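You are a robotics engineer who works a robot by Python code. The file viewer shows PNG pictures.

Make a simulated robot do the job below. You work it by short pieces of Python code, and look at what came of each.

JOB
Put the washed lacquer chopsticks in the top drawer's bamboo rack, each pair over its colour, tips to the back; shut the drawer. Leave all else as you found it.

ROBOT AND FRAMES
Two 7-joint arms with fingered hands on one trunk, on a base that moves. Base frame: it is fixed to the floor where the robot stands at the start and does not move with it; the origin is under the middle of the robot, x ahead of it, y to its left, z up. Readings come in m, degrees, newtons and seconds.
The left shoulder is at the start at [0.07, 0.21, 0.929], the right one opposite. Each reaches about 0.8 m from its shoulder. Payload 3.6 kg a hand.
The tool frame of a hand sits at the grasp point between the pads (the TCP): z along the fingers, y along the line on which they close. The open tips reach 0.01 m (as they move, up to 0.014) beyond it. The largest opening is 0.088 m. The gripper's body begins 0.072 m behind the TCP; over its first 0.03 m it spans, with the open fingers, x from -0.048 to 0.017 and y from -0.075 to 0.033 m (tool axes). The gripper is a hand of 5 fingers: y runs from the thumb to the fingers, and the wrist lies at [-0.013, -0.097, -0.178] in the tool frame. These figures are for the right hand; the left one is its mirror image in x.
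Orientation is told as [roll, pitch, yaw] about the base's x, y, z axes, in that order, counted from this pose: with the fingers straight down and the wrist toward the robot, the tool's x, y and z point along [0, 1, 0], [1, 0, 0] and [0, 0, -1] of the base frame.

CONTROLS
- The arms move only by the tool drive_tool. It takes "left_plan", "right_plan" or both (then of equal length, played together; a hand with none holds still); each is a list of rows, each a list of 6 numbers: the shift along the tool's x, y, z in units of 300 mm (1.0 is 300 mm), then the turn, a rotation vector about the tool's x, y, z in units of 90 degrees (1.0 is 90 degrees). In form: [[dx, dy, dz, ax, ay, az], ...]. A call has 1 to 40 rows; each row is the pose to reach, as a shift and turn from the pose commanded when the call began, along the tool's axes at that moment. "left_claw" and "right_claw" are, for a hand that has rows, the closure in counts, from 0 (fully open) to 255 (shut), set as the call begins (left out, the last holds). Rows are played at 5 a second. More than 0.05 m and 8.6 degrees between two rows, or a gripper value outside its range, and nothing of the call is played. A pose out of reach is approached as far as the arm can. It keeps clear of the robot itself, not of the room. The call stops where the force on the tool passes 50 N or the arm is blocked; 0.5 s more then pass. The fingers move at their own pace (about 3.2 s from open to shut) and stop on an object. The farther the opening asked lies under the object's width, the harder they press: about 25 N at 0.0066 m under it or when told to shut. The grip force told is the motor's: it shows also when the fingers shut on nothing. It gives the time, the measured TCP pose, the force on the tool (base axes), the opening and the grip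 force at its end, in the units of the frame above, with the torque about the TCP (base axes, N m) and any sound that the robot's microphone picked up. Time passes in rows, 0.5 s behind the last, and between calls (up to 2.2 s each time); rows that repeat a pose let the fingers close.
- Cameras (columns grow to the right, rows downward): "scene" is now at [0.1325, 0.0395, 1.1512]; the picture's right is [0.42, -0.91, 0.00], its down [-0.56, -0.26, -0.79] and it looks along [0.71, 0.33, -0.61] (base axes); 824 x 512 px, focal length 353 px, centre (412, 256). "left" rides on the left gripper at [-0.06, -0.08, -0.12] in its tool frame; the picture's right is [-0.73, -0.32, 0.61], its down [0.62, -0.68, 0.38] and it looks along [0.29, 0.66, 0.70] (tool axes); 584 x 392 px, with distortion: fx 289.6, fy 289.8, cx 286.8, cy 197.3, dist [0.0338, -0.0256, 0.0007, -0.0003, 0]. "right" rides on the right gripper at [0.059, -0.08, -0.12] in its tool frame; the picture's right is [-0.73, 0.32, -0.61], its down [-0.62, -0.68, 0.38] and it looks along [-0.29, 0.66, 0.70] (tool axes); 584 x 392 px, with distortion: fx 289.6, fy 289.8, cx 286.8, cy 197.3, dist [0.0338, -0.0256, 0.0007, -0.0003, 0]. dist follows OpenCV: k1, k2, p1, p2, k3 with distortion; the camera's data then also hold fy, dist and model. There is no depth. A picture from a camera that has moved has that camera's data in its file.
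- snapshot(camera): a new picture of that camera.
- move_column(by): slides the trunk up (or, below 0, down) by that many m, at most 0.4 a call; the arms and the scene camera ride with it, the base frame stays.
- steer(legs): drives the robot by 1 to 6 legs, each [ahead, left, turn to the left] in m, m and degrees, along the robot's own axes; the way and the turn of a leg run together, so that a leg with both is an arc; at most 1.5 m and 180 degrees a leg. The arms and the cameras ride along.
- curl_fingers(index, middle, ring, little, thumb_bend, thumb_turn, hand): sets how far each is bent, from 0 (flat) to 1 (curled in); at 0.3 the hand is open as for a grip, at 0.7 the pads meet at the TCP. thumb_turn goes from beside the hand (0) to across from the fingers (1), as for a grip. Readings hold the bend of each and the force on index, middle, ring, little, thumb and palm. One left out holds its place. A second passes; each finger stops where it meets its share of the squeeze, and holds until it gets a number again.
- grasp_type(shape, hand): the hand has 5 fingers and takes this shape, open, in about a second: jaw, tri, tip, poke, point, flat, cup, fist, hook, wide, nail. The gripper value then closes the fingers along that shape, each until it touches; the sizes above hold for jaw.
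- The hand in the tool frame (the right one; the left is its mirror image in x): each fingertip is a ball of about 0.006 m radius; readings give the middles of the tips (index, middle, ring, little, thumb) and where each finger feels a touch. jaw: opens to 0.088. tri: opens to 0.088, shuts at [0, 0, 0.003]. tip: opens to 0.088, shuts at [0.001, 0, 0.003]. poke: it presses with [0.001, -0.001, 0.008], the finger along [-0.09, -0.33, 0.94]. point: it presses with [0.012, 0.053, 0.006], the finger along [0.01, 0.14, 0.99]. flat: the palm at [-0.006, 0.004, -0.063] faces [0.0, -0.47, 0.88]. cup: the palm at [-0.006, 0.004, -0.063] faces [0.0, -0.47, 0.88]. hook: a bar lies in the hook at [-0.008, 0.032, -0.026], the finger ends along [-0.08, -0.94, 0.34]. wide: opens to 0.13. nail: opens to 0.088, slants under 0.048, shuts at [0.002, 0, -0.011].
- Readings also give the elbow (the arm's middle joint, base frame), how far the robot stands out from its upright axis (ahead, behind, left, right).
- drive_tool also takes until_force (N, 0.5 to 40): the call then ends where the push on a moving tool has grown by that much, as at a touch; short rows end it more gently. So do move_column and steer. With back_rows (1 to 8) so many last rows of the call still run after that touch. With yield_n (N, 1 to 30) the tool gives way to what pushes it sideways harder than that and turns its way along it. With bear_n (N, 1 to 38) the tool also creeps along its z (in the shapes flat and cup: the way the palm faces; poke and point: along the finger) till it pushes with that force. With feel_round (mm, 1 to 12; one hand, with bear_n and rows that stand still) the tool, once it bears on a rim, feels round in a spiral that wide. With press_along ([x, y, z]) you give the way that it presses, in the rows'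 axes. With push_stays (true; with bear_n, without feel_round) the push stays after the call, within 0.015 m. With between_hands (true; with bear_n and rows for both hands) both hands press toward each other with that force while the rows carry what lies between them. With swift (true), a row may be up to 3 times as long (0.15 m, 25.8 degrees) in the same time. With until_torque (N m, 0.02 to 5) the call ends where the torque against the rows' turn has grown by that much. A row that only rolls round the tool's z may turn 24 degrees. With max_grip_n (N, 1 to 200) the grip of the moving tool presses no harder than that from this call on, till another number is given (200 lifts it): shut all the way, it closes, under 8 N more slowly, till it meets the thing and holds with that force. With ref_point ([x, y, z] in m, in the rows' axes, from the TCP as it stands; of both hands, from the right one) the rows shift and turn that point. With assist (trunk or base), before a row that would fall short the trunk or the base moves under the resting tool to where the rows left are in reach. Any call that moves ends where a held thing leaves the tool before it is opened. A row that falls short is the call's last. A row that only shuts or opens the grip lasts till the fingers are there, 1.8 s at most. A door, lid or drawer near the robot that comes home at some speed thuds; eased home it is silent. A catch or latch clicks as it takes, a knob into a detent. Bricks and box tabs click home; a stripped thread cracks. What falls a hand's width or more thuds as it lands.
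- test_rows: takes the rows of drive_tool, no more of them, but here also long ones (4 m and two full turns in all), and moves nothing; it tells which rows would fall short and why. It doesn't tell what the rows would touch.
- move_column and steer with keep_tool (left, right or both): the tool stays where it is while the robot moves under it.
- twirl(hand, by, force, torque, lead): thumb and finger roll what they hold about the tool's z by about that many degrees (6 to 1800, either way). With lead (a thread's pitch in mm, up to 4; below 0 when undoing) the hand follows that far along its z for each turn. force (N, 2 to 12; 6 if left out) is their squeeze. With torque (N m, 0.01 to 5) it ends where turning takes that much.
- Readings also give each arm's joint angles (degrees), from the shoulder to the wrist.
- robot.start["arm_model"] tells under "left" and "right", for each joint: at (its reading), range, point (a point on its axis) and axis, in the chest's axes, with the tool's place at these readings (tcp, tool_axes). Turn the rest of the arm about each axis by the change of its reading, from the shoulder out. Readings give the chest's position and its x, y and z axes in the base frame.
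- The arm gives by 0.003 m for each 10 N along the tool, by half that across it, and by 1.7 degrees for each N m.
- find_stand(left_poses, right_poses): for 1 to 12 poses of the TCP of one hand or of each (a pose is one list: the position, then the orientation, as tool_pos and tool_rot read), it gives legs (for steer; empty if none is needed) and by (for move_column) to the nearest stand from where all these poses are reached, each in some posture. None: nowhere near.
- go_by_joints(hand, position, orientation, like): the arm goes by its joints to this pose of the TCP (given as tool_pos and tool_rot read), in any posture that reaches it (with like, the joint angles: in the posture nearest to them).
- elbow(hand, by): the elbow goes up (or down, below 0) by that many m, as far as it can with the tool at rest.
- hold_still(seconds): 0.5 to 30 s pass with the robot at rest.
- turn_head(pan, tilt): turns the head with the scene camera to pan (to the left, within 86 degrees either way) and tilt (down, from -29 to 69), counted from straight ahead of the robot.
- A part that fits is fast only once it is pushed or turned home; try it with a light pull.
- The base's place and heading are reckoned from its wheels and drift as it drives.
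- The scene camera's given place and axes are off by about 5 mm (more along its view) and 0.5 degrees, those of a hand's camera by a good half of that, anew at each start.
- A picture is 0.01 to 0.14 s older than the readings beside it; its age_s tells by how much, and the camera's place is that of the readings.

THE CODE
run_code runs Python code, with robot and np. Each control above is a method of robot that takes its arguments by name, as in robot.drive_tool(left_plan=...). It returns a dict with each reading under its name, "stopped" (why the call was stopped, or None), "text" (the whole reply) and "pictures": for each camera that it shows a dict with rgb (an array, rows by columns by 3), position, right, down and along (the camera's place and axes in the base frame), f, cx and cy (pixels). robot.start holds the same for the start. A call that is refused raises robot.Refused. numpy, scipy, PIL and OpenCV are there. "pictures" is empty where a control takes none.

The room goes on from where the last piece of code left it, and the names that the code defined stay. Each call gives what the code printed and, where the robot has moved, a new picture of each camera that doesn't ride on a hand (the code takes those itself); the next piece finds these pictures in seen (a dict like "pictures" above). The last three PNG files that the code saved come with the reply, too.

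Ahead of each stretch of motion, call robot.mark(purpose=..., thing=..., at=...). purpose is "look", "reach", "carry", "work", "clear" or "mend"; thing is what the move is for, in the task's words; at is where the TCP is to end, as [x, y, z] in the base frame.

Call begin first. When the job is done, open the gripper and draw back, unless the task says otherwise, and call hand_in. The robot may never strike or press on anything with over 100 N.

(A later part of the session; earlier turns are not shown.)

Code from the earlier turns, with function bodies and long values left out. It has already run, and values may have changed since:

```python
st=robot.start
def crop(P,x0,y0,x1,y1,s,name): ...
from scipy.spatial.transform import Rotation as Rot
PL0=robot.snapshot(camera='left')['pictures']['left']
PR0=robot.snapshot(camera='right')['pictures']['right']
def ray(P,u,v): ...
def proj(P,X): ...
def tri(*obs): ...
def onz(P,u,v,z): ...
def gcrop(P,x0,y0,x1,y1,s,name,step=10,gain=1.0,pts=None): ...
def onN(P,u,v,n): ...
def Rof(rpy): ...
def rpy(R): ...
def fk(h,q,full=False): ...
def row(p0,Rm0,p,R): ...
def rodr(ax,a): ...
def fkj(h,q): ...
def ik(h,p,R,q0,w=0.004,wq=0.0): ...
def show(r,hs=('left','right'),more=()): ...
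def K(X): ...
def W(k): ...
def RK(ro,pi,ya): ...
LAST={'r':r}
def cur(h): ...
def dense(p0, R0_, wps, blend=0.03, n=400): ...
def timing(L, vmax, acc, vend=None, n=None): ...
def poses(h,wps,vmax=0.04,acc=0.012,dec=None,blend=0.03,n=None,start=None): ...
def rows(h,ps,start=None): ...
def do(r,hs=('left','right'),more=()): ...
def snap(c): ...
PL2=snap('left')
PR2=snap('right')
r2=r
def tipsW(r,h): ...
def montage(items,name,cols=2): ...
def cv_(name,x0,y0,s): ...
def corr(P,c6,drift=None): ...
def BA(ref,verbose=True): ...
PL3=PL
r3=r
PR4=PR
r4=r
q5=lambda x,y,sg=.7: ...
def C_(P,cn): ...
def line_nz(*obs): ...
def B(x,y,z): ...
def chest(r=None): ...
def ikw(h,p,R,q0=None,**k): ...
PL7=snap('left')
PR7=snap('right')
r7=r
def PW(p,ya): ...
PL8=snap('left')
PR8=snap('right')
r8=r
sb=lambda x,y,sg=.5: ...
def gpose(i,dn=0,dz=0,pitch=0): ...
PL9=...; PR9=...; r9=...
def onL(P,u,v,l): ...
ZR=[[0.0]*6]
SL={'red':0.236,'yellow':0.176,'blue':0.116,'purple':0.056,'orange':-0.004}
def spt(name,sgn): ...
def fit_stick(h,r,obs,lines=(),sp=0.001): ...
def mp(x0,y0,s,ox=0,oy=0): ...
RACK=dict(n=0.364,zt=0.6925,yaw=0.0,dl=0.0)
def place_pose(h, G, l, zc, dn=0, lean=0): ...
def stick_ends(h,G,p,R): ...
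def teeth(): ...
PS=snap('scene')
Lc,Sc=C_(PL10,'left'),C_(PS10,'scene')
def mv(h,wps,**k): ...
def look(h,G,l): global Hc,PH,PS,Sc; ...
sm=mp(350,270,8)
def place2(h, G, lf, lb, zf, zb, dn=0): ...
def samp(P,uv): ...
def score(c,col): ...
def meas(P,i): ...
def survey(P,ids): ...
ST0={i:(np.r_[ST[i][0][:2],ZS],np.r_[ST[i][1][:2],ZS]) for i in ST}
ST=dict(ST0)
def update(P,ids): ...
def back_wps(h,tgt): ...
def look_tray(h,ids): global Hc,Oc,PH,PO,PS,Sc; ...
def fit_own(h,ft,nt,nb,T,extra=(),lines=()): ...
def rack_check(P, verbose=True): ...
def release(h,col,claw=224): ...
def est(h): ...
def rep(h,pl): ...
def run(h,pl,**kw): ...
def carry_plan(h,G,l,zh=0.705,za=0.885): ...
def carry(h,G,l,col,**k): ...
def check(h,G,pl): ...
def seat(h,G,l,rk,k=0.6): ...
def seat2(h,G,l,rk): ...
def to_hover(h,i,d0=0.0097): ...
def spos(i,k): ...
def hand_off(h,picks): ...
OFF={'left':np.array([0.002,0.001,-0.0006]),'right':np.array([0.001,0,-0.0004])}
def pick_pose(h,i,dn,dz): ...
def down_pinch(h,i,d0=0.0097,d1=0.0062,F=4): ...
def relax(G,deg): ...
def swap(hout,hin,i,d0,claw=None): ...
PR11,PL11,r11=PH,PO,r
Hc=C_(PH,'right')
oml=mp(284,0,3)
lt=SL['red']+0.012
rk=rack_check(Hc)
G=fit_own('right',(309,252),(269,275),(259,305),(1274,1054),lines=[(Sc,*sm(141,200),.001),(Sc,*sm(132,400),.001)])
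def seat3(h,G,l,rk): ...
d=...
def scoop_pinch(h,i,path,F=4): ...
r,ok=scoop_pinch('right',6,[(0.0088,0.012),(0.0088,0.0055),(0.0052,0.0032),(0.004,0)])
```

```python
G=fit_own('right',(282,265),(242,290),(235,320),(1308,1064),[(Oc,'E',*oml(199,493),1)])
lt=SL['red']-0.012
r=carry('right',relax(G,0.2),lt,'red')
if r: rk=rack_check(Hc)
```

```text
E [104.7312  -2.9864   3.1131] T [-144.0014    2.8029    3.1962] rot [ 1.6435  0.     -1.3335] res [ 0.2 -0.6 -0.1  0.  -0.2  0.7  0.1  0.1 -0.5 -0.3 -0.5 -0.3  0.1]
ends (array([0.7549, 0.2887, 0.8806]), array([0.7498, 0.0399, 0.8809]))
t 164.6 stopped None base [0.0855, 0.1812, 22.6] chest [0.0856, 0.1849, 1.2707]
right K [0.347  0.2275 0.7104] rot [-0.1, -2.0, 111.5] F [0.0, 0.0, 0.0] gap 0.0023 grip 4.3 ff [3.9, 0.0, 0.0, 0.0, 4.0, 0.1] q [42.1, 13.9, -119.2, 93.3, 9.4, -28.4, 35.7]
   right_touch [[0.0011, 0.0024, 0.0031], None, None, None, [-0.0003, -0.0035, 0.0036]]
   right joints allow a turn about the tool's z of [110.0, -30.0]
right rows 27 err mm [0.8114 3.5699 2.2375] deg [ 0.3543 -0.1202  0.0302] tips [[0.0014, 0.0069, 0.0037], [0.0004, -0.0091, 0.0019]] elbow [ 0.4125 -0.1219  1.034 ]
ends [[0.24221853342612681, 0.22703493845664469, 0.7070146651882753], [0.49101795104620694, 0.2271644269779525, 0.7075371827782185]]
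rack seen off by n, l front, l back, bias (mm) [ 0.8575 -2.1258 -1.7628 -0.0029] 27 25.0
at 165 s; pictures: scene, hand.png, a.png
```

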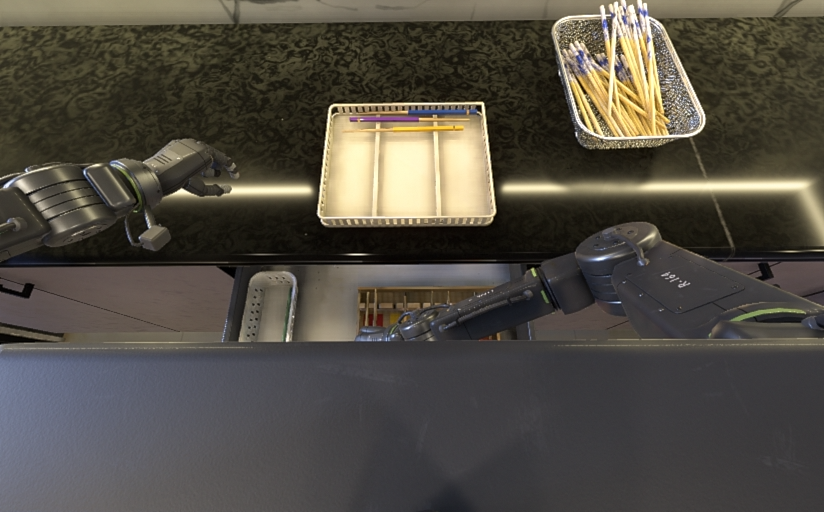

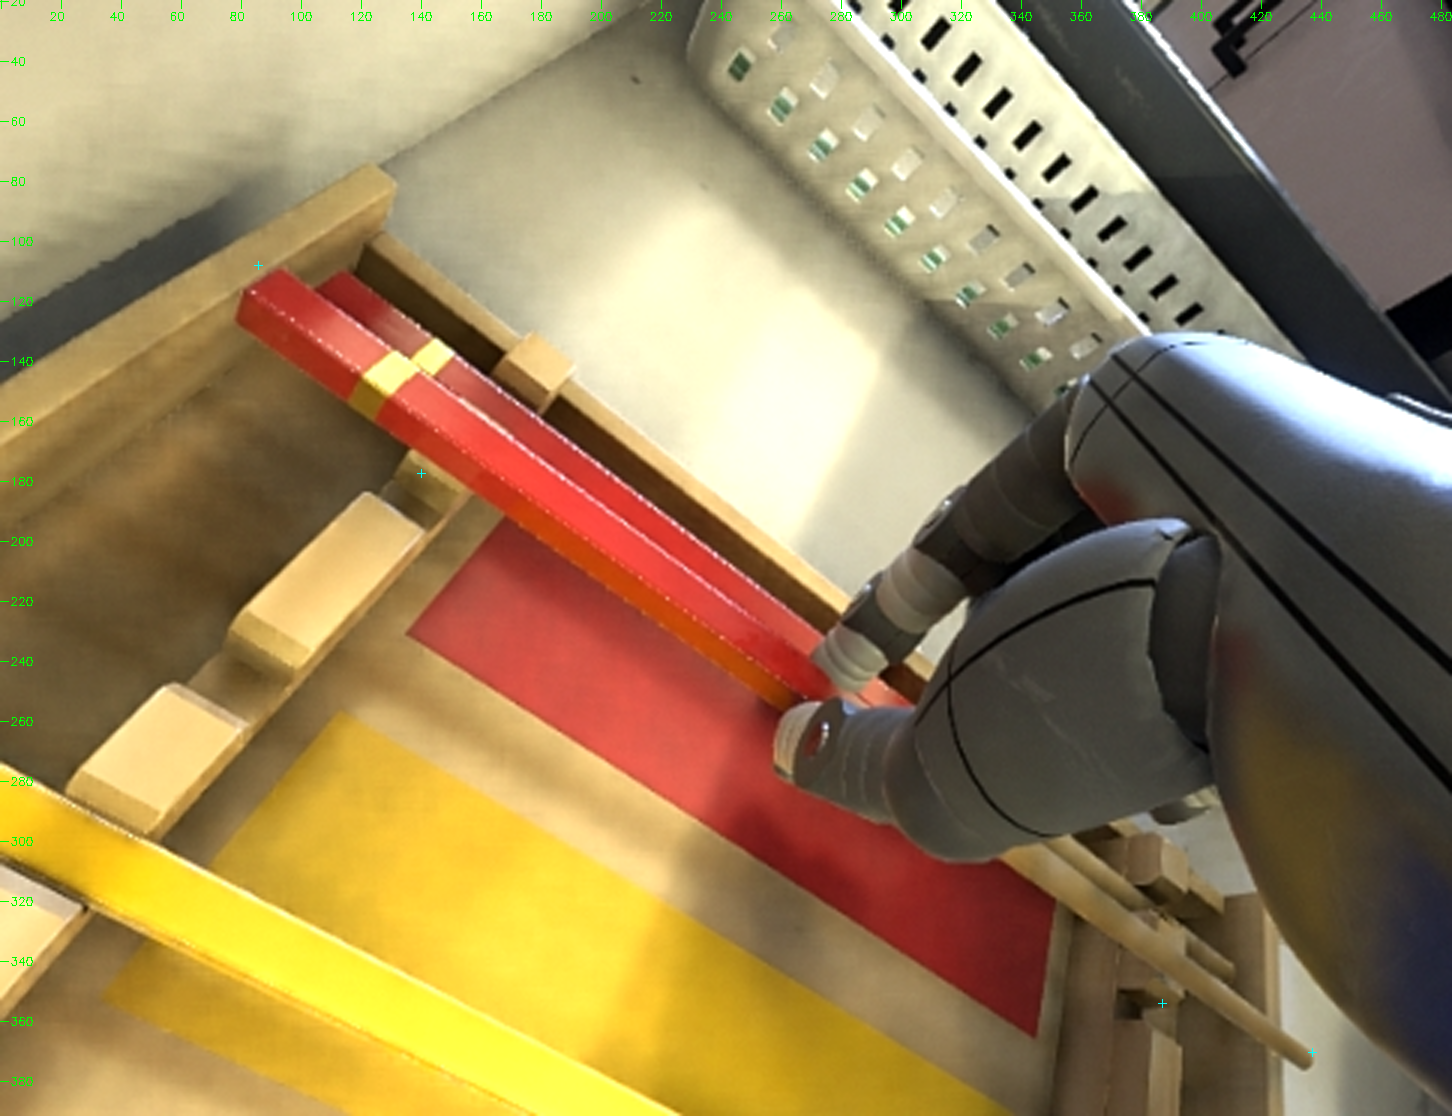

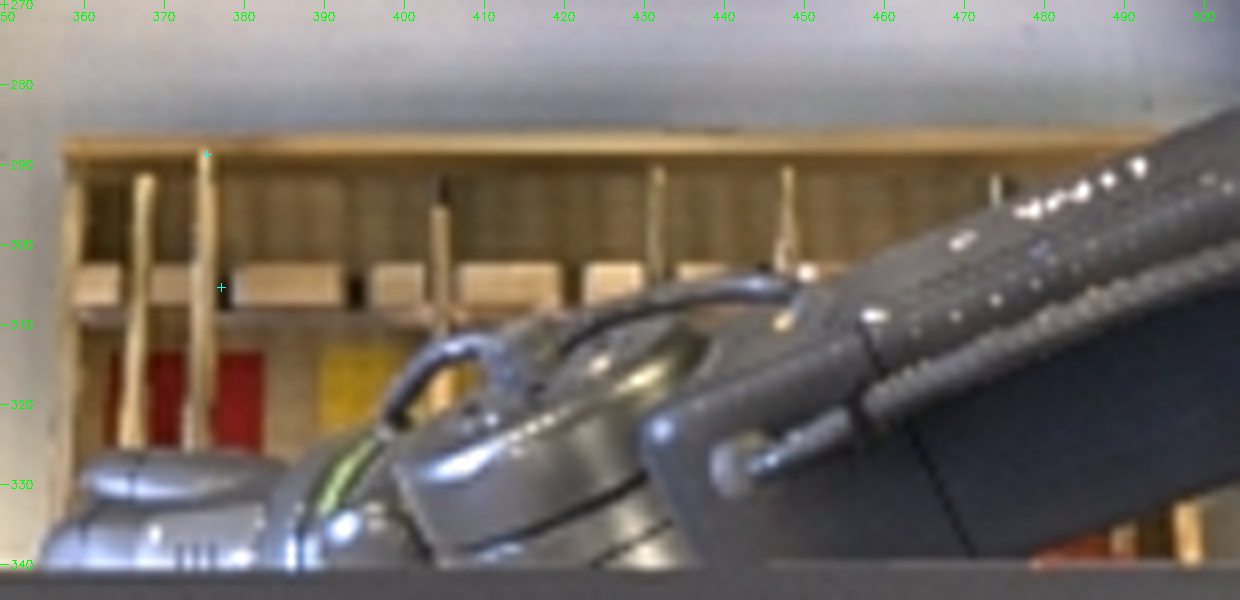

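```python
def cam_in_tool(P,r,h):
    Rt=Rof(r[h+'_tool_rot']);Rm=np.array([P['right'],P['down'],P['along']]).T;U,_,Vt=np.linalg.svd(Rm)
    return Rt.T@(P['position']-np.array(r[h+'_tool_pos'])),Rt.T@U@Vt
S_={'right':[(PR0,st),(PR2,r2),(PR4,r4),(PR7,r7),(PR8,r8),(PR9,r9),(PR11,r11),(PH,r),(snap('right'),r)],'left':[(PL0,st),(PL2,r2),(PL3,r3),(PL7,r7),(PL8,r8),(PL9,r9),(PL11,r11)]}
MNT={}
for h in S_:
    L_=[cam_in_tool(P,rr,h) for P,rr in S_[h]];pm=np.median([x[0] for x in L_],0);Rm=Rot.from_matrix([x[1] for x in L_[:7]]).mean().as_matrix();MNT[h]=(pm,Rm)
    for x in L_: print(h,x[0]*1000,Rot.from_matrix(x[1]@Rm.T).as_rotvec(degrees=True))
```

```text
right [  58.6897  -80.4104 -120.5625] [ 0.0268 -0.0458  0.0941]
right [  60.4338  -79.1535 -120.0241] [-0.1214 -0.0648  0.1002]
right [  60.5191  -79.102  -120.0152] [-0.0897 -0.0724  0.0982]
right [  59.3677  -81.4607 -119.9062] [ 0.1756 -0.0744 -0.0217]
right [  58.8724  -79.5381 -118.6544] [ 0.058   0.11   -0.1427]
right [  58.5436  -80.2175 -118.7992] [-0.0532  0.1971 -0.1354]
right [  60.9564  -78.8632 -119.5445] [ 0.0039 -0.0497  0.0073]
right [  58.6048  -80.5628 -118.186 ] [ 0.0111 -0.0357  0.1166]
right [  58.6048  -80.5628 -118.186 ] [ 0.0111 -0.0357  0.1166]
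left [ -57.71    -79.1102 -120.2616] [-0.0666  0.1469  0.0036]
left [ -59.1659  -79.7286 -118.6241] [ 0.0249 -0.1557 -0.0022]
left [ -58.6541  -80.9262 -119.6631] [ 0.1536 -0.0662  0.0446]
left [ -58.2313  -79.5291 -118.5468] [-0.0229  0.0797 -0.0294]
left [ -58.638   -79.0633 -118.8391] [-0.0508  0.0233 -0.1196]
left [ -59.9361  -78.7845 -119.1726] [-0.0447 -0.0939  0.0945]
left [ -60.1403  -79.9272 -121.3672] [0.0064 0.0659 0.0086]
at 165 s; pictures: none, as the robot has not moved
```

```python
MNT['right']=(np.array([0.0594,-0.0799,-0.1198]),MNT['right'][1]);MNT['left']=(np.array([-0.0595,-0.0798,-0.1198]),MNT['left'][1])
def fuse(h,P):
    r=LAST['r'];pm,Rm=MNT[h]
    if not r.get('fused'+h):
        p,R=cur(h);Cm=np.array([P['right'],P['down'],P['along']]).T;U,_,Vt=np.linalg.svd(Cm);R2=U@Vt@Rm.T
        Rf=Rot.from_matrix([R,R2]).mean().as_matrix();pf=(p+P['position']-Rf@pm)/2
        r[h+'_tool_pos']=list(pf);r[h+'_tool_rot']=list(rpy(Rf));r['fused'+h]=True
    p,R=cur(h);Cm=R@Rm;Q=dict(P);Q.update(position=p+R@pm,right=Cm[:,0],down=Cm[:,1],along=Cm[:,2]);return C_(Q,h)
def look(h,G,l):
    global PH,PS,Hc,Sc
    PH=snap(h);PS=snap('scene');Hc=fuse(h,PH);Sc=C_(PS,'scene')
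    e=W(np.array(stick_ends(h,G,*cur(h))));tg=W(np.array([[n,l+RACK['dl'],RACK['zt']] for n in(0.274,0.4575)]))
    print('ends',K(e).round(4).tolist())
    gcrop(PH,*((100,20,584,392) if h=='left' else (0,20,484,392)),3,'hand.png',step=20,gain=1.15,pts=proj(Hc,np.vstack([e,tg])))
    gcrop(PS,350,270,505,345,8,'a.png',gain=1.5,pts=proj(Sc,np.vstack([e,tg])))
def look_tray(h,ids):
    global PH,PO,Hc,Oc,PS,Sc
    o='right' if h=='left' else 'left';PH=snap(h);PO=snap(o);PS=snap('scene');Hc=fuse(h,PH);Oc=C_(PO,o);Sc=C_(PS,'scene')
    pts=W(np.array([ST[i][0]+(ST[i][1]-ST[i][0])*f for i in ids for f in(0,0.414,0.579,1)]))
    gcrop(PH,*((100,20,584,392) if h=='left' else (0,20,484,392)),2,'hand.png',step=20,gain=1.1,pts=proj(Hc,pts))
    gcrop(PO,*((0,0,300,220) if h=='left' else (284,0,584,220)),3,'other.png',step=20,pts=proj(Oc,pts))
Hc=fuse('right',PH);rk=rack_check(Hc)
G=fit_own('right',(282,267),(243,291),(235,321),(1308,1064),lines=[(Sc,*sm(206,175),.001),(Sc,*sm(199,400),.001)])
r=seat('right',G,lt,rk,k=0.8);look('right',G,lt)
```

```text
rack seen off by n, l front, l back, bias (mm) [ 0.7776 -0.9486 -0.6273  0.4142] 27 24.0
E [103.4594  -4.3799   3.2988] T [-145.2502    2.2891    3.9918] rot [ 2.4194  0.1272 -1.5391] res [ 0.5 -1.  -0.2  0.  -0.1  0.9  0.3 -0.8  0.8  0.9  0.5 -0.8  0.2]
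ends (array([0.2439, 0.225 , 0.7059]), array([0.4927, 0.2267, 0.706 ]))
t 165.9 stopped stopped in row 4 (right hand): the force on the tool changed by as much as was asked; the commanded pose now lies on the row's line, as far along as the tool got base [0.0855, 0.1812, 22.6] chest [0.0856, 0.1848, 1.2707]
right K [0.3439 0.2231 0.7026] rot [-1.4, -2.4, 111.1] F [-1.3, -0.4, -0.2] gap 0.0009 grip 4.2 ff [4.0, 0.1, 0.0, 0.1, 4.0, 0.0] q [39.2, 14.9, -117.6, 92.2, 5.4, -28.4, 35.6]
   right_touch [[-0.0001, 0.003, 0.0047], None, None, None, [0.0016, -0.004, 0.0028]]
   right joints allow a turn about the tool's z of [110.0, -30.0]
   stopped in row 4 (right hand) the force on the tool changed by as much as was asked; the commanded pose now lies on the row's line, as far along as the tool got
right rows 6 err mm [-1.6002 -1.2351 11.5621] deg [-0.0546 -0.9911 -0.0979] tips [[0.0014, 0.0069, 0.0037], [0.0014, -0.009, 0.0028]] elbow [ 0.3983 -0.1269  1.0251]
ends [[0.241, 0.2221, 0.6954], [0.4898, 0.222, 0.7013]]
at 166 s; pictures: scene, hand.png, a.png
```

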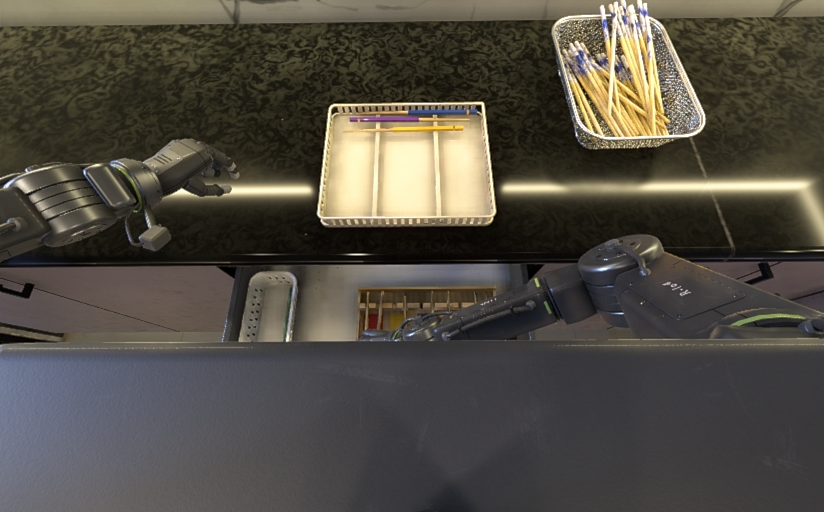

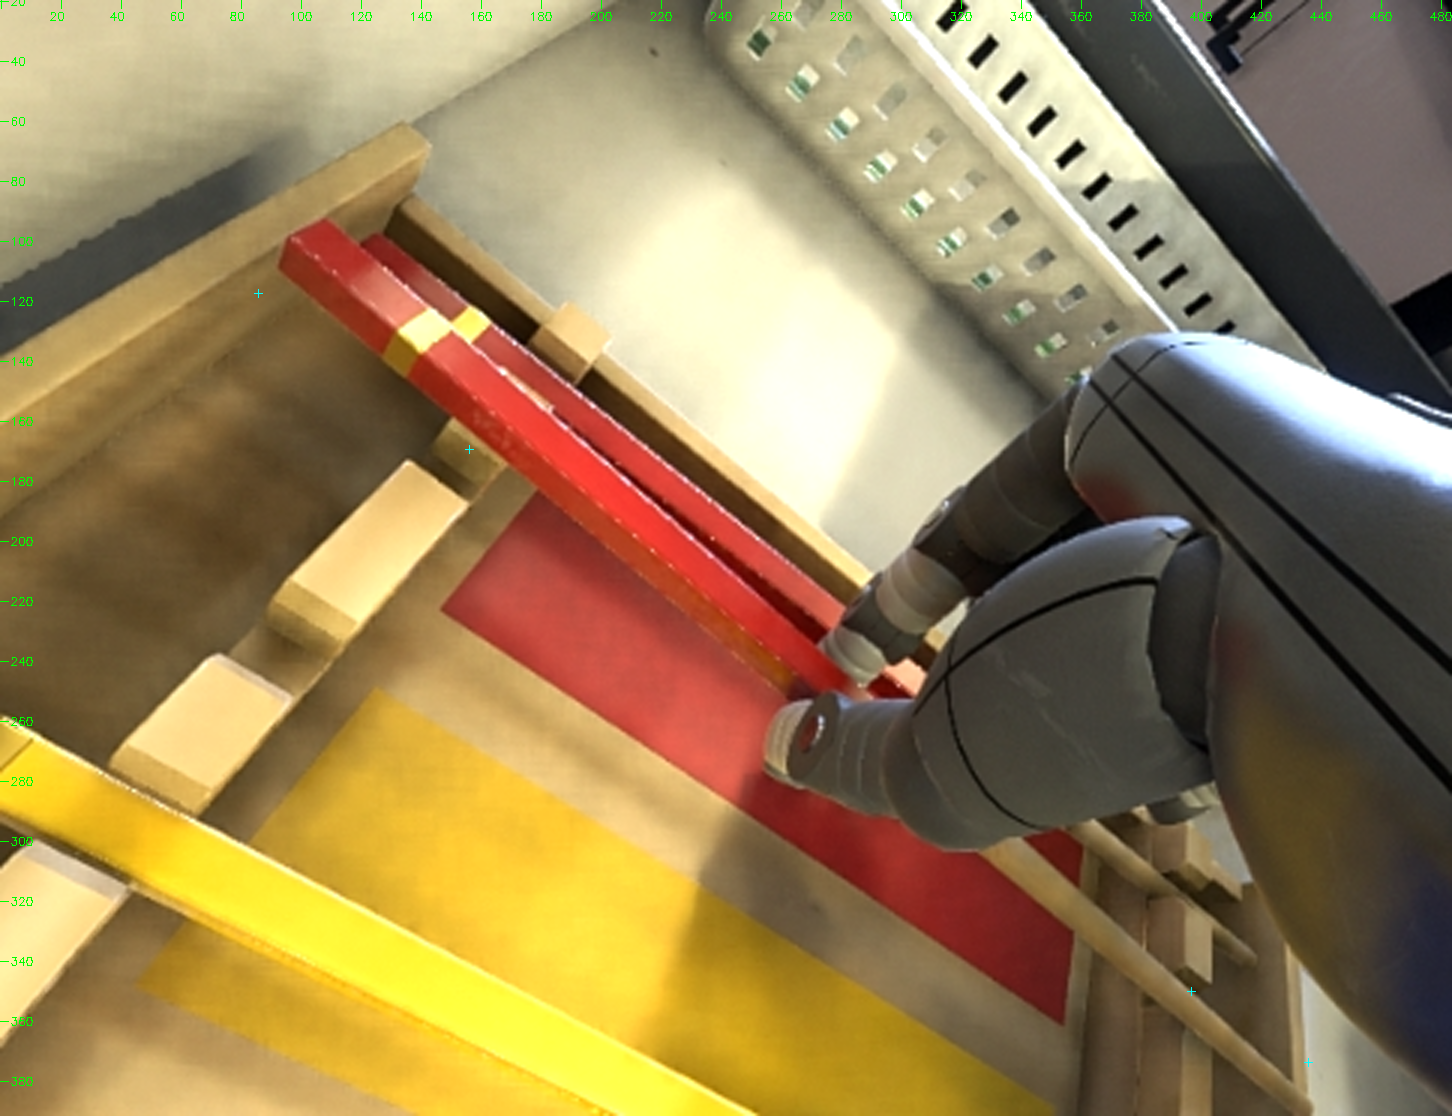

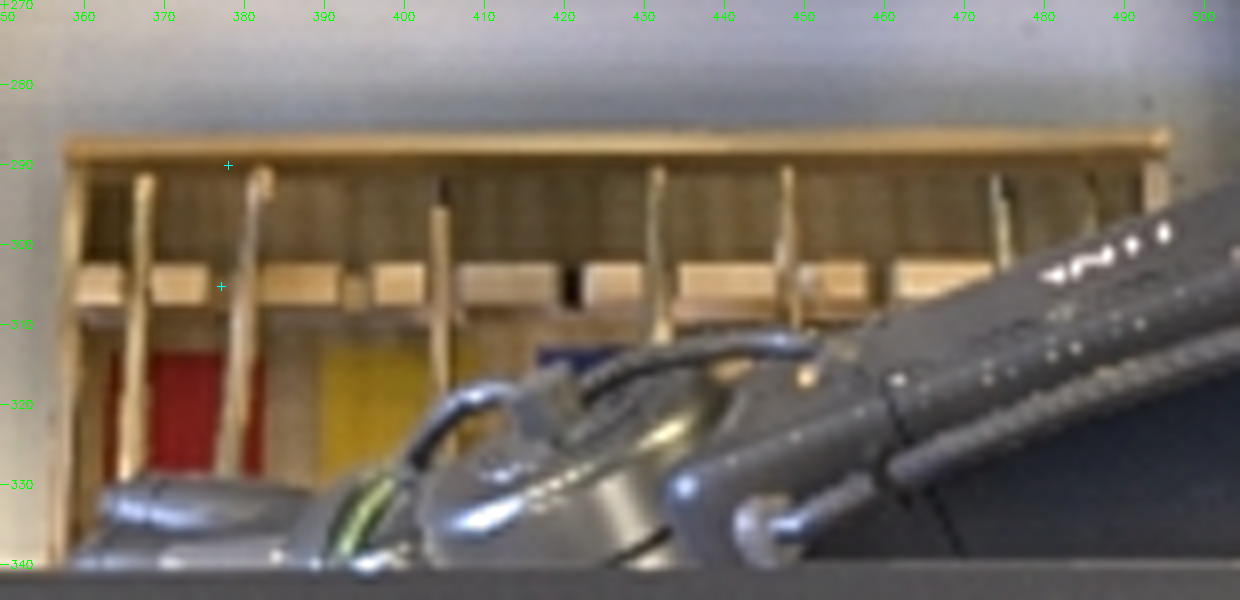

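```python
rk=rack_check(Hc)
G=fit_own('right',(327,217),(286,239),(277,268),(1309,1112),lines=[(Sc,*sm(261,185),.001),(Sc,*sm(236,400),.001)])
```

```text
rack seen off by n, l front, l back, bias (mm) [ 0.4502 -1.9066 -1.242   0.2972] 25 23.0
E [105.5118   5.8287   2.1179] T [-142.888    -8.2691    2.6181] rot [0.6336 0.1332 3.2476] res [-0.1  0.  -0.2 -0.5  0.3  0.8 -0.1 -0.6  1.   1.1 -1.   0.9  0.1]
ends (array([0.2392, 0.2323, 0.697 ]), array([0.4871, 0.2115, 0.7022]))
at 166 s; pictures: none, as the robot has not moved
```

```python
def seat_butt(h,G,l,rk,z0=0.699):
    lf,lb,dn=l+rk[1]*0.8,l+rk[2]*0.8,rk[0]*0.8
    wps=[place2(h,G,lf,lb,z0,0.703,dn),place2(h,G,lf,lb,0.6888,0.6995,dn)]
    return run(h,poses(h,wps,vmax=0.007,acc=0.004,dec=0.003,blend=0.002),until_force=3)
r=seat_butt('right',relax(G,-0.5),lt,rk);look('right',G,lt)
```

```text
t 168.1 stopped stopped in row 7 (right hand): the force on the tool changed by as much as was asked; the commanded pose now lies on the row's line, as far along as the tool got base [0.0855, 0.1812, 22.6] chest [0.0858, 0.185, 1.2706]
right K [0.3459 0.2228 0.6991] rot [-3.3, -0.4, 115.8] F [1.0, 0.2, 0.7] gap 0.0008 grip 3.9 ff [4.2, 0.0, 0.0, 0.0, 4.3, 0.0] q [42.3, 12.5, -121.1, 91.3, 8.6, -28.4, 32.6]
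   right_touch [[0.0012, 0.0024, 0.0038], None, None, None, [0.0, -0.0042, 0.0021]]
   right joints allow a turn about the tool's z of [110.0, -30.0]
   stopped in row 7 (right hand) the force on the tool changed by as much as was asked; the commanded pose now lies on the row's line, as far along as the tool got
right rows 7 err mm [-1.4473  0.4698  3.7118] deg [-0.0793  0.1732  0.2549] tips [[0.0014, 0.0069, 0.0037], [0.001, -0.0091, 0.0029]] elbow [ 0.4148 -0.1154  1.0354]
ends [[0.2407, 0.2236, 0.6901], [0.4891, 0.2233, 0.7042]]
at 168 s; pictures: scene, hand.png, a.png
```

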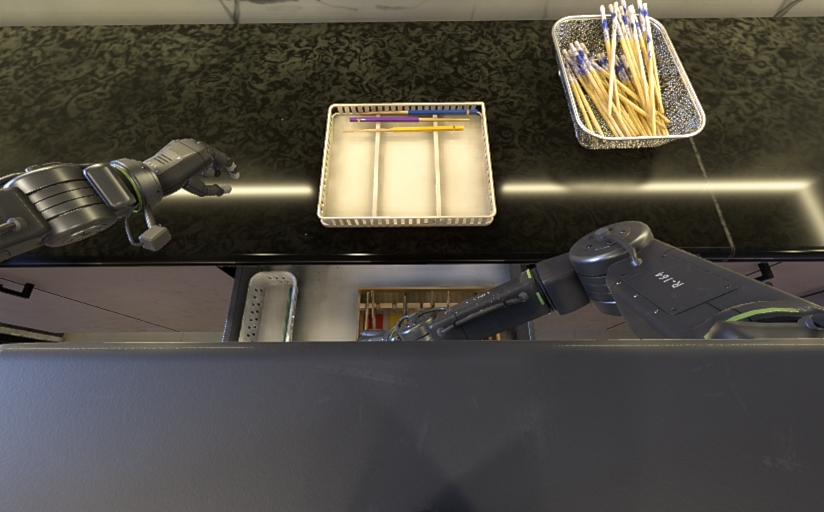

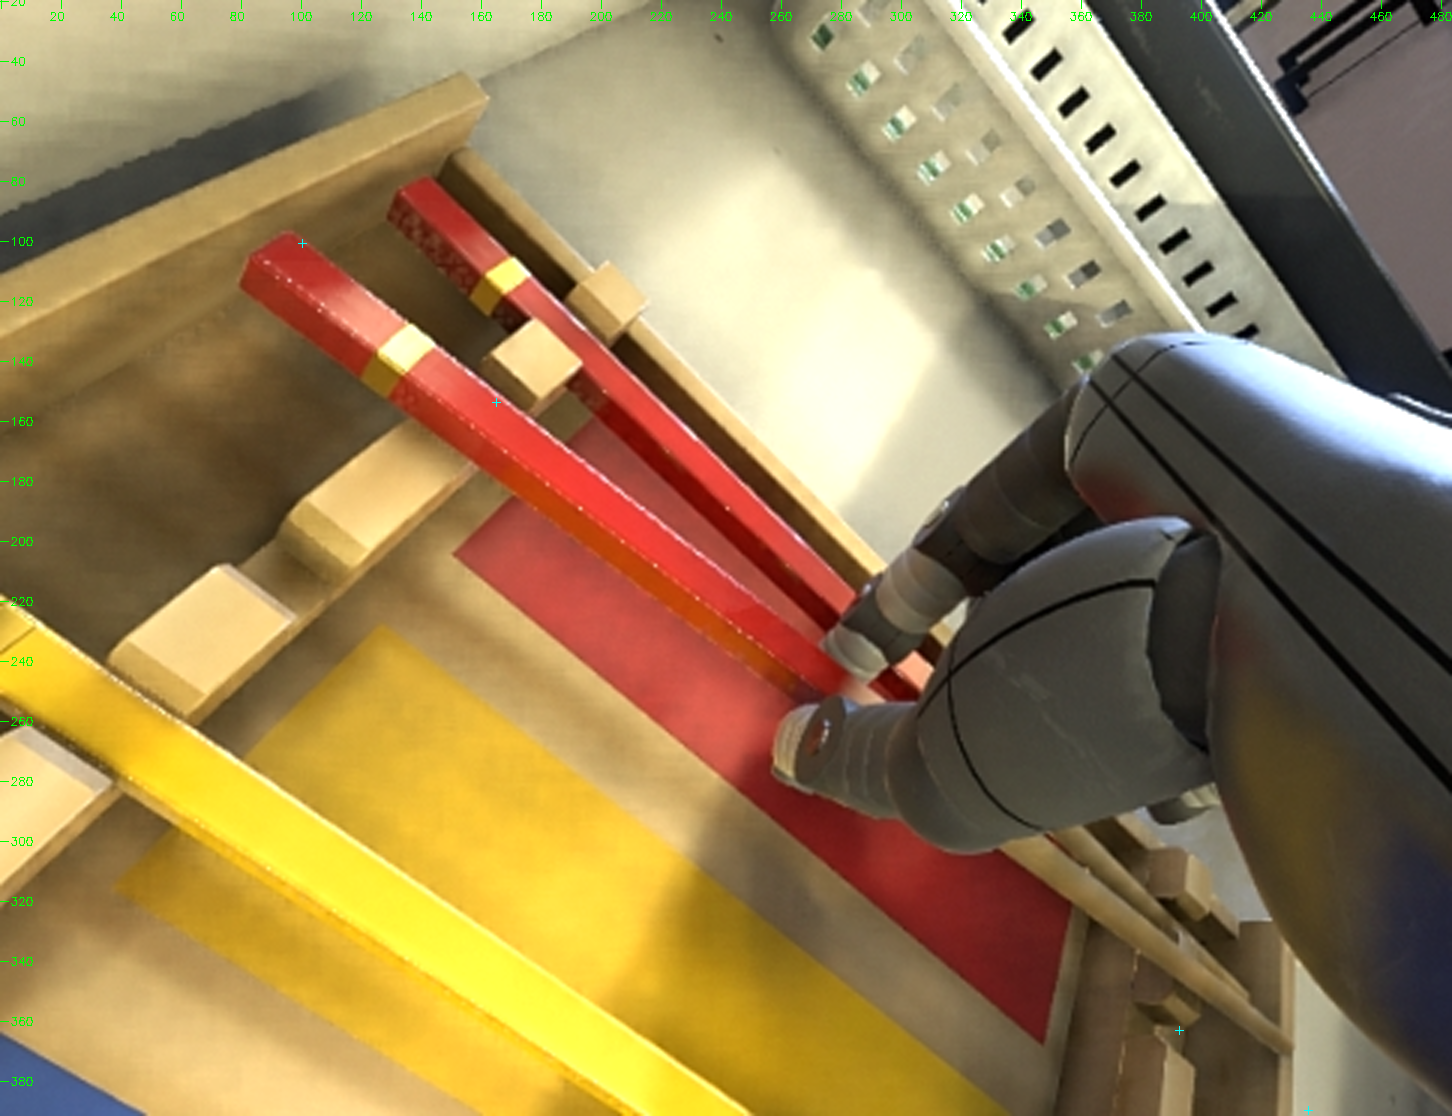

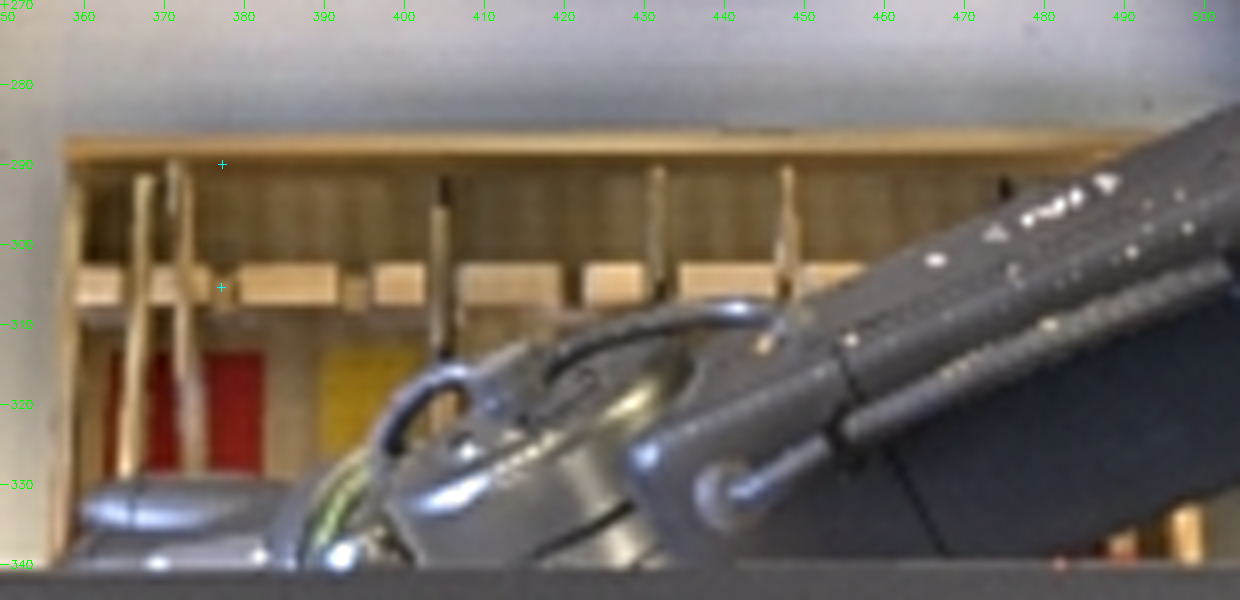

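```python
rk=rack_check(Hc)
G=fit_own('right',(292,229),(250,254),(239,283),(1291,1050),lines=[(Sc,*sm(179,185),.001),(Sc,*sm(190,400),.001)])
PH2=snap('right');montage([(PH,60,70,160,160,6),(PH2,60,70,160,160,6),(PH,230,210,330,300,6),(PH2,230,210,330,300,6)],'b.png')
```

```text
rack seen off by n, l front, l back, bias (mm) [-0.1967 -1.091  -0.5568  0.0213] 27 23.0
E [105.1203  -2.0155  -1.2863] T [-143.4646    3.8691    7.22  ] rot [ 2.8613  1.9252 -1.4042] res [-0.5 -0.4 -0.  -0.6  0.4  1.3 -0.3  0.2  0.4  0.  -1.5  1.1  0.2]
ends (array([0.2414, 0.2158, 0.6935]), array([0.4893, 0.2355, 0.6998]))
at 168 s; pictures: b.png
```

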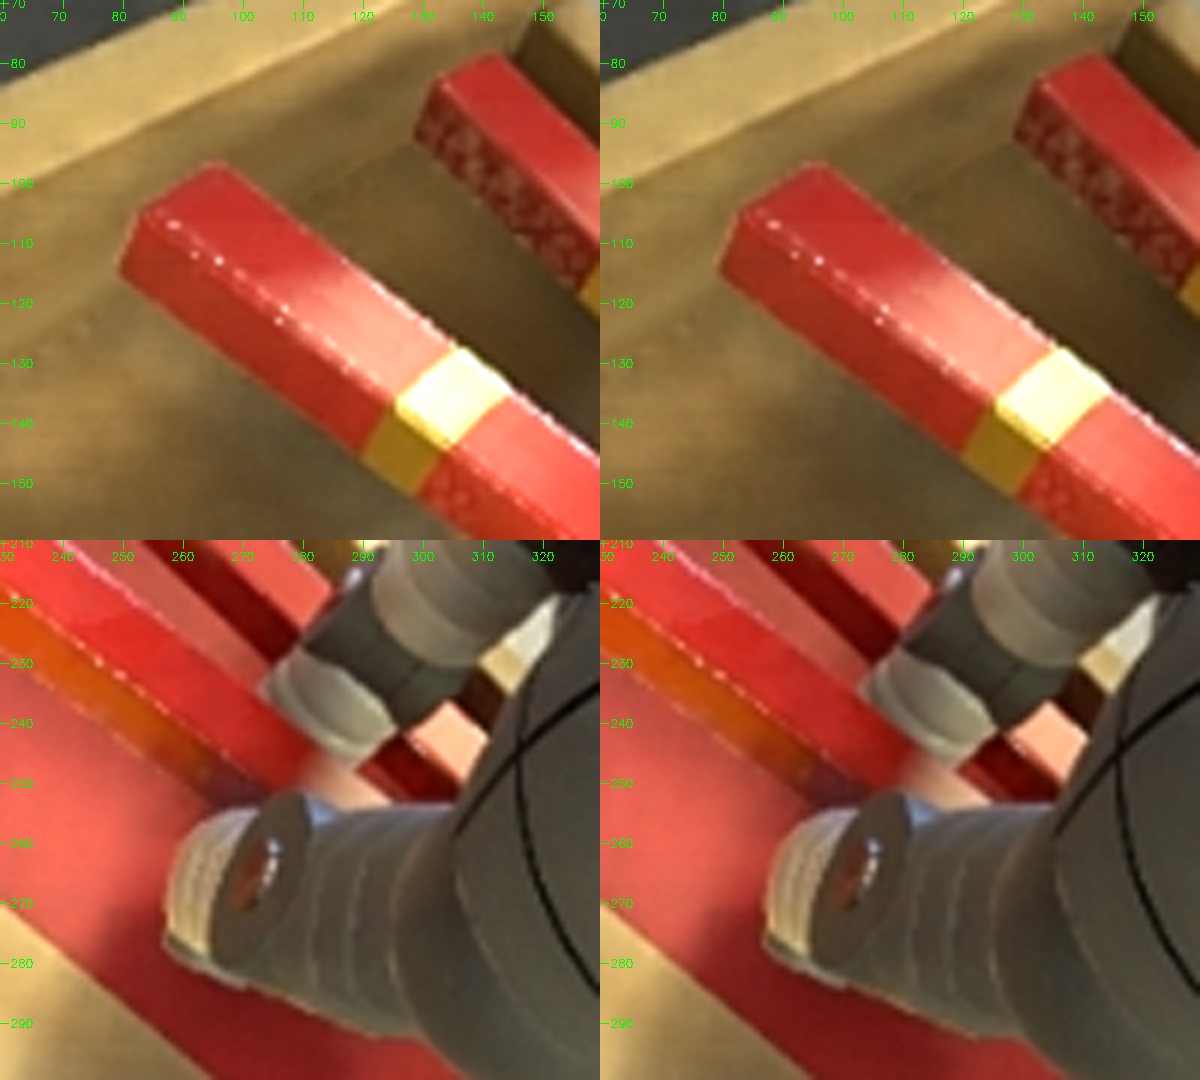

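```python
r=seat_butt('right',relax(G,0.5),lt,rk,z0=0.6935);look('right',G,lt)
```

```text
t 169.7 stopped None base [0.0855, 0.1812, 22.6] chest [0.0855, 0.1848, 1.2707]
right K [0.3474 0.2208 0.6958] rot [-5.4, -2.9, 111.7] F [0.2, -1.5, -0.6] gap 0.0009 grip 3.9 ff [4.1, 0.0, 0.1, 0.0, 4.1, 0.1] q [36.5, 16.0, -115.8, 91.7, -0.3, -29.4, 34.8]
   right_touch [[0.0015, 0.0023, 0.0035], None, None, None, [0.0007, -0.0041, 0.0038]]
   right joints allow a turn about the tool's z of [110.0, -40.0]
right rows 6 err mm [ 1.1816 -1.3734  0.4927] deg [-0.0143 -0.1437 -0.3524] tips [[0.0014, 0.0069, 0.0037], [0.001, -0.0094, 0.0026]] elbow [ 0.3916 -0.1331  1.0208]
ends [[0.2432, 0.2219, 0.6869], [0.4915, 0.2231, 0.7021]]
at 170 s; pictures: scene, hand.png, a.png
```

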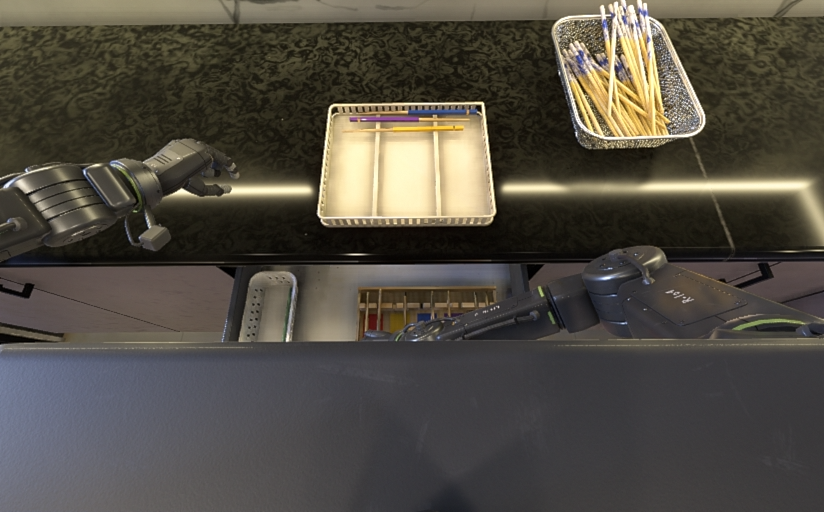

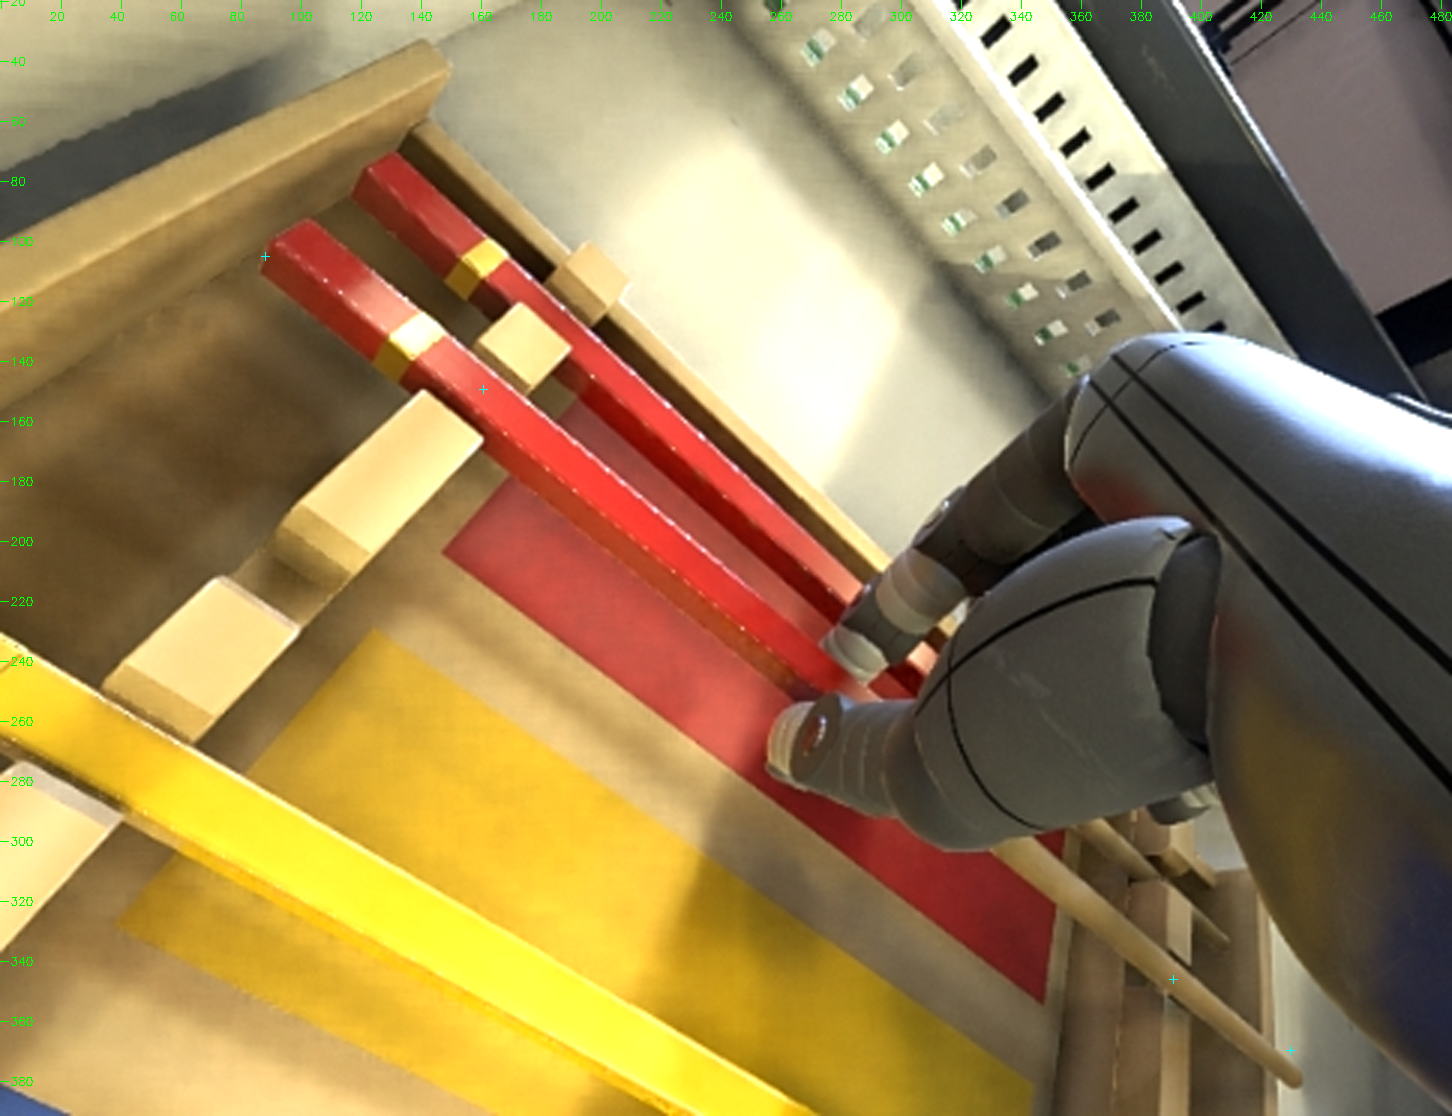

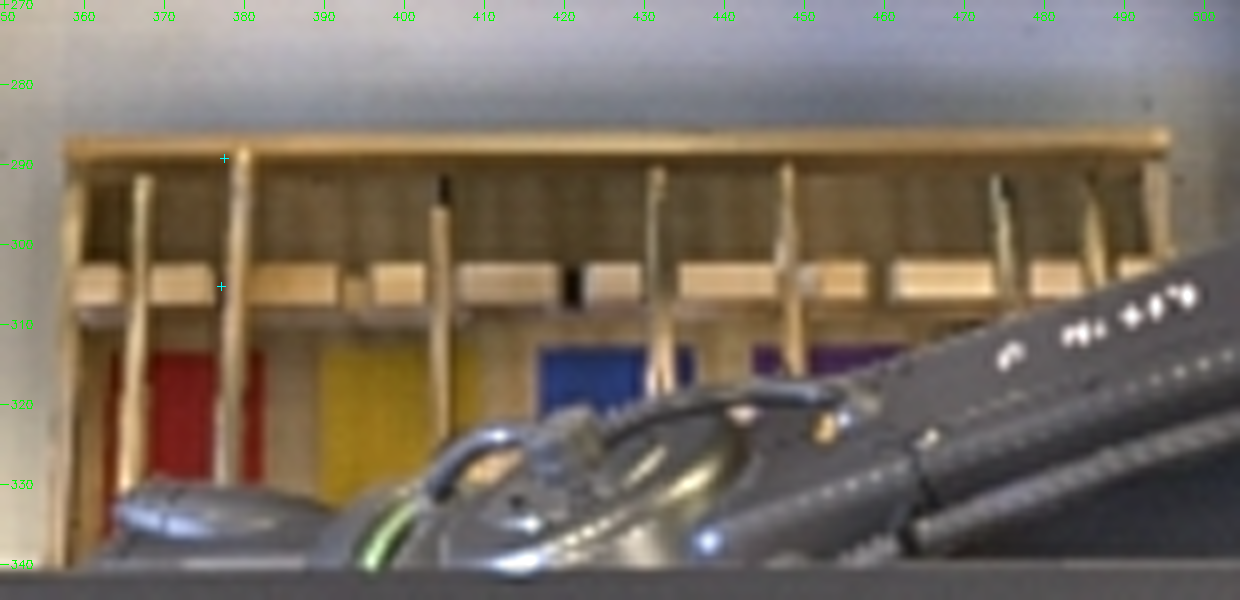

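```python
rk=rack_check(Hc)
G=fit_own('right',(310,218),(270,241),(259,270),(1298,1082),lines=[(Sc,*sm(242,165),.001),(Sc,*sm(230,400),.001)])
def seat_tip(h,G,l,rk,dn=0):
    lf,lb,dn=l+rk[1]*0.8,l+rk[2]*0.8,rk[0]*0.8+dn
    wps=[place2(h,G,lf,lb,0.6885,0.698,dn),place2(h,G,lf,lb,0.687,0.688,dn)]
    return run(h,poses(h,wps,vmax=0.006,acc=0.004,dec=0.003,blend=0.001),until_force=3)
r=seat_tip('right',G,lt,rk,-0.0007);look('right',G,lt)
```

```text
rack seen off by n, l front, l back, bias (mm) [ 0.1392 -1.1328 -0.5655 -0.0248] 24 21.0
E [105.5181   2.1139  -0.3121] T [-143.1751   -2.4963    5.3338] rot [2.1927 1.3205 1.0368] res [ 0.2 -0.2 -0.4 -0.6  0.2  1.1 -0.2 -0.4  1.2  0.4 -1.4  1.1  0.2]
ends (array([0.2429, 0.2261, 0.6861]), array([0.491 , 0.2167, 0.7036]))
t 171.3 stopped None base [0.0855, 0.1812, 22.6] chest [0.0855, 0.185, 1.2707]
right K [0.3475 0.2217 0.69  ] rot [-1.9, -2.0, 113.9] F [-0.3, 1.1, 0.0] gap 0.0031 grip 3.8 ff [4.4, 0.0, 0.0, 0.0, 3.8, 0.1] q [40.1, 13.5, -119.5, 88.9, 7.3, -25.1, 33.4]
   right_touch [[0.0006, 0.0045, 0.0034], None, None, None, [0.001, -0.0031, 0.0034]]
   right joints allow a turn about the tool's z of [110.0, -30.0]
right rows 6 err mm [ 1.157  -0.8464  0.5276] deg [-0.1692 -0.2504  0.075 ] tips [[0.001, 0.0075, 0.0043], [0.0016, -0.0091, 0.0008]] elbow [ 0.4021 -0.1221  1.0279]
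ends [[0.2415, 0.222, 0.687], [0.4903, 0.223, 0.6892]]
at 171 s; pictures: scene, hand.png, a.png
```

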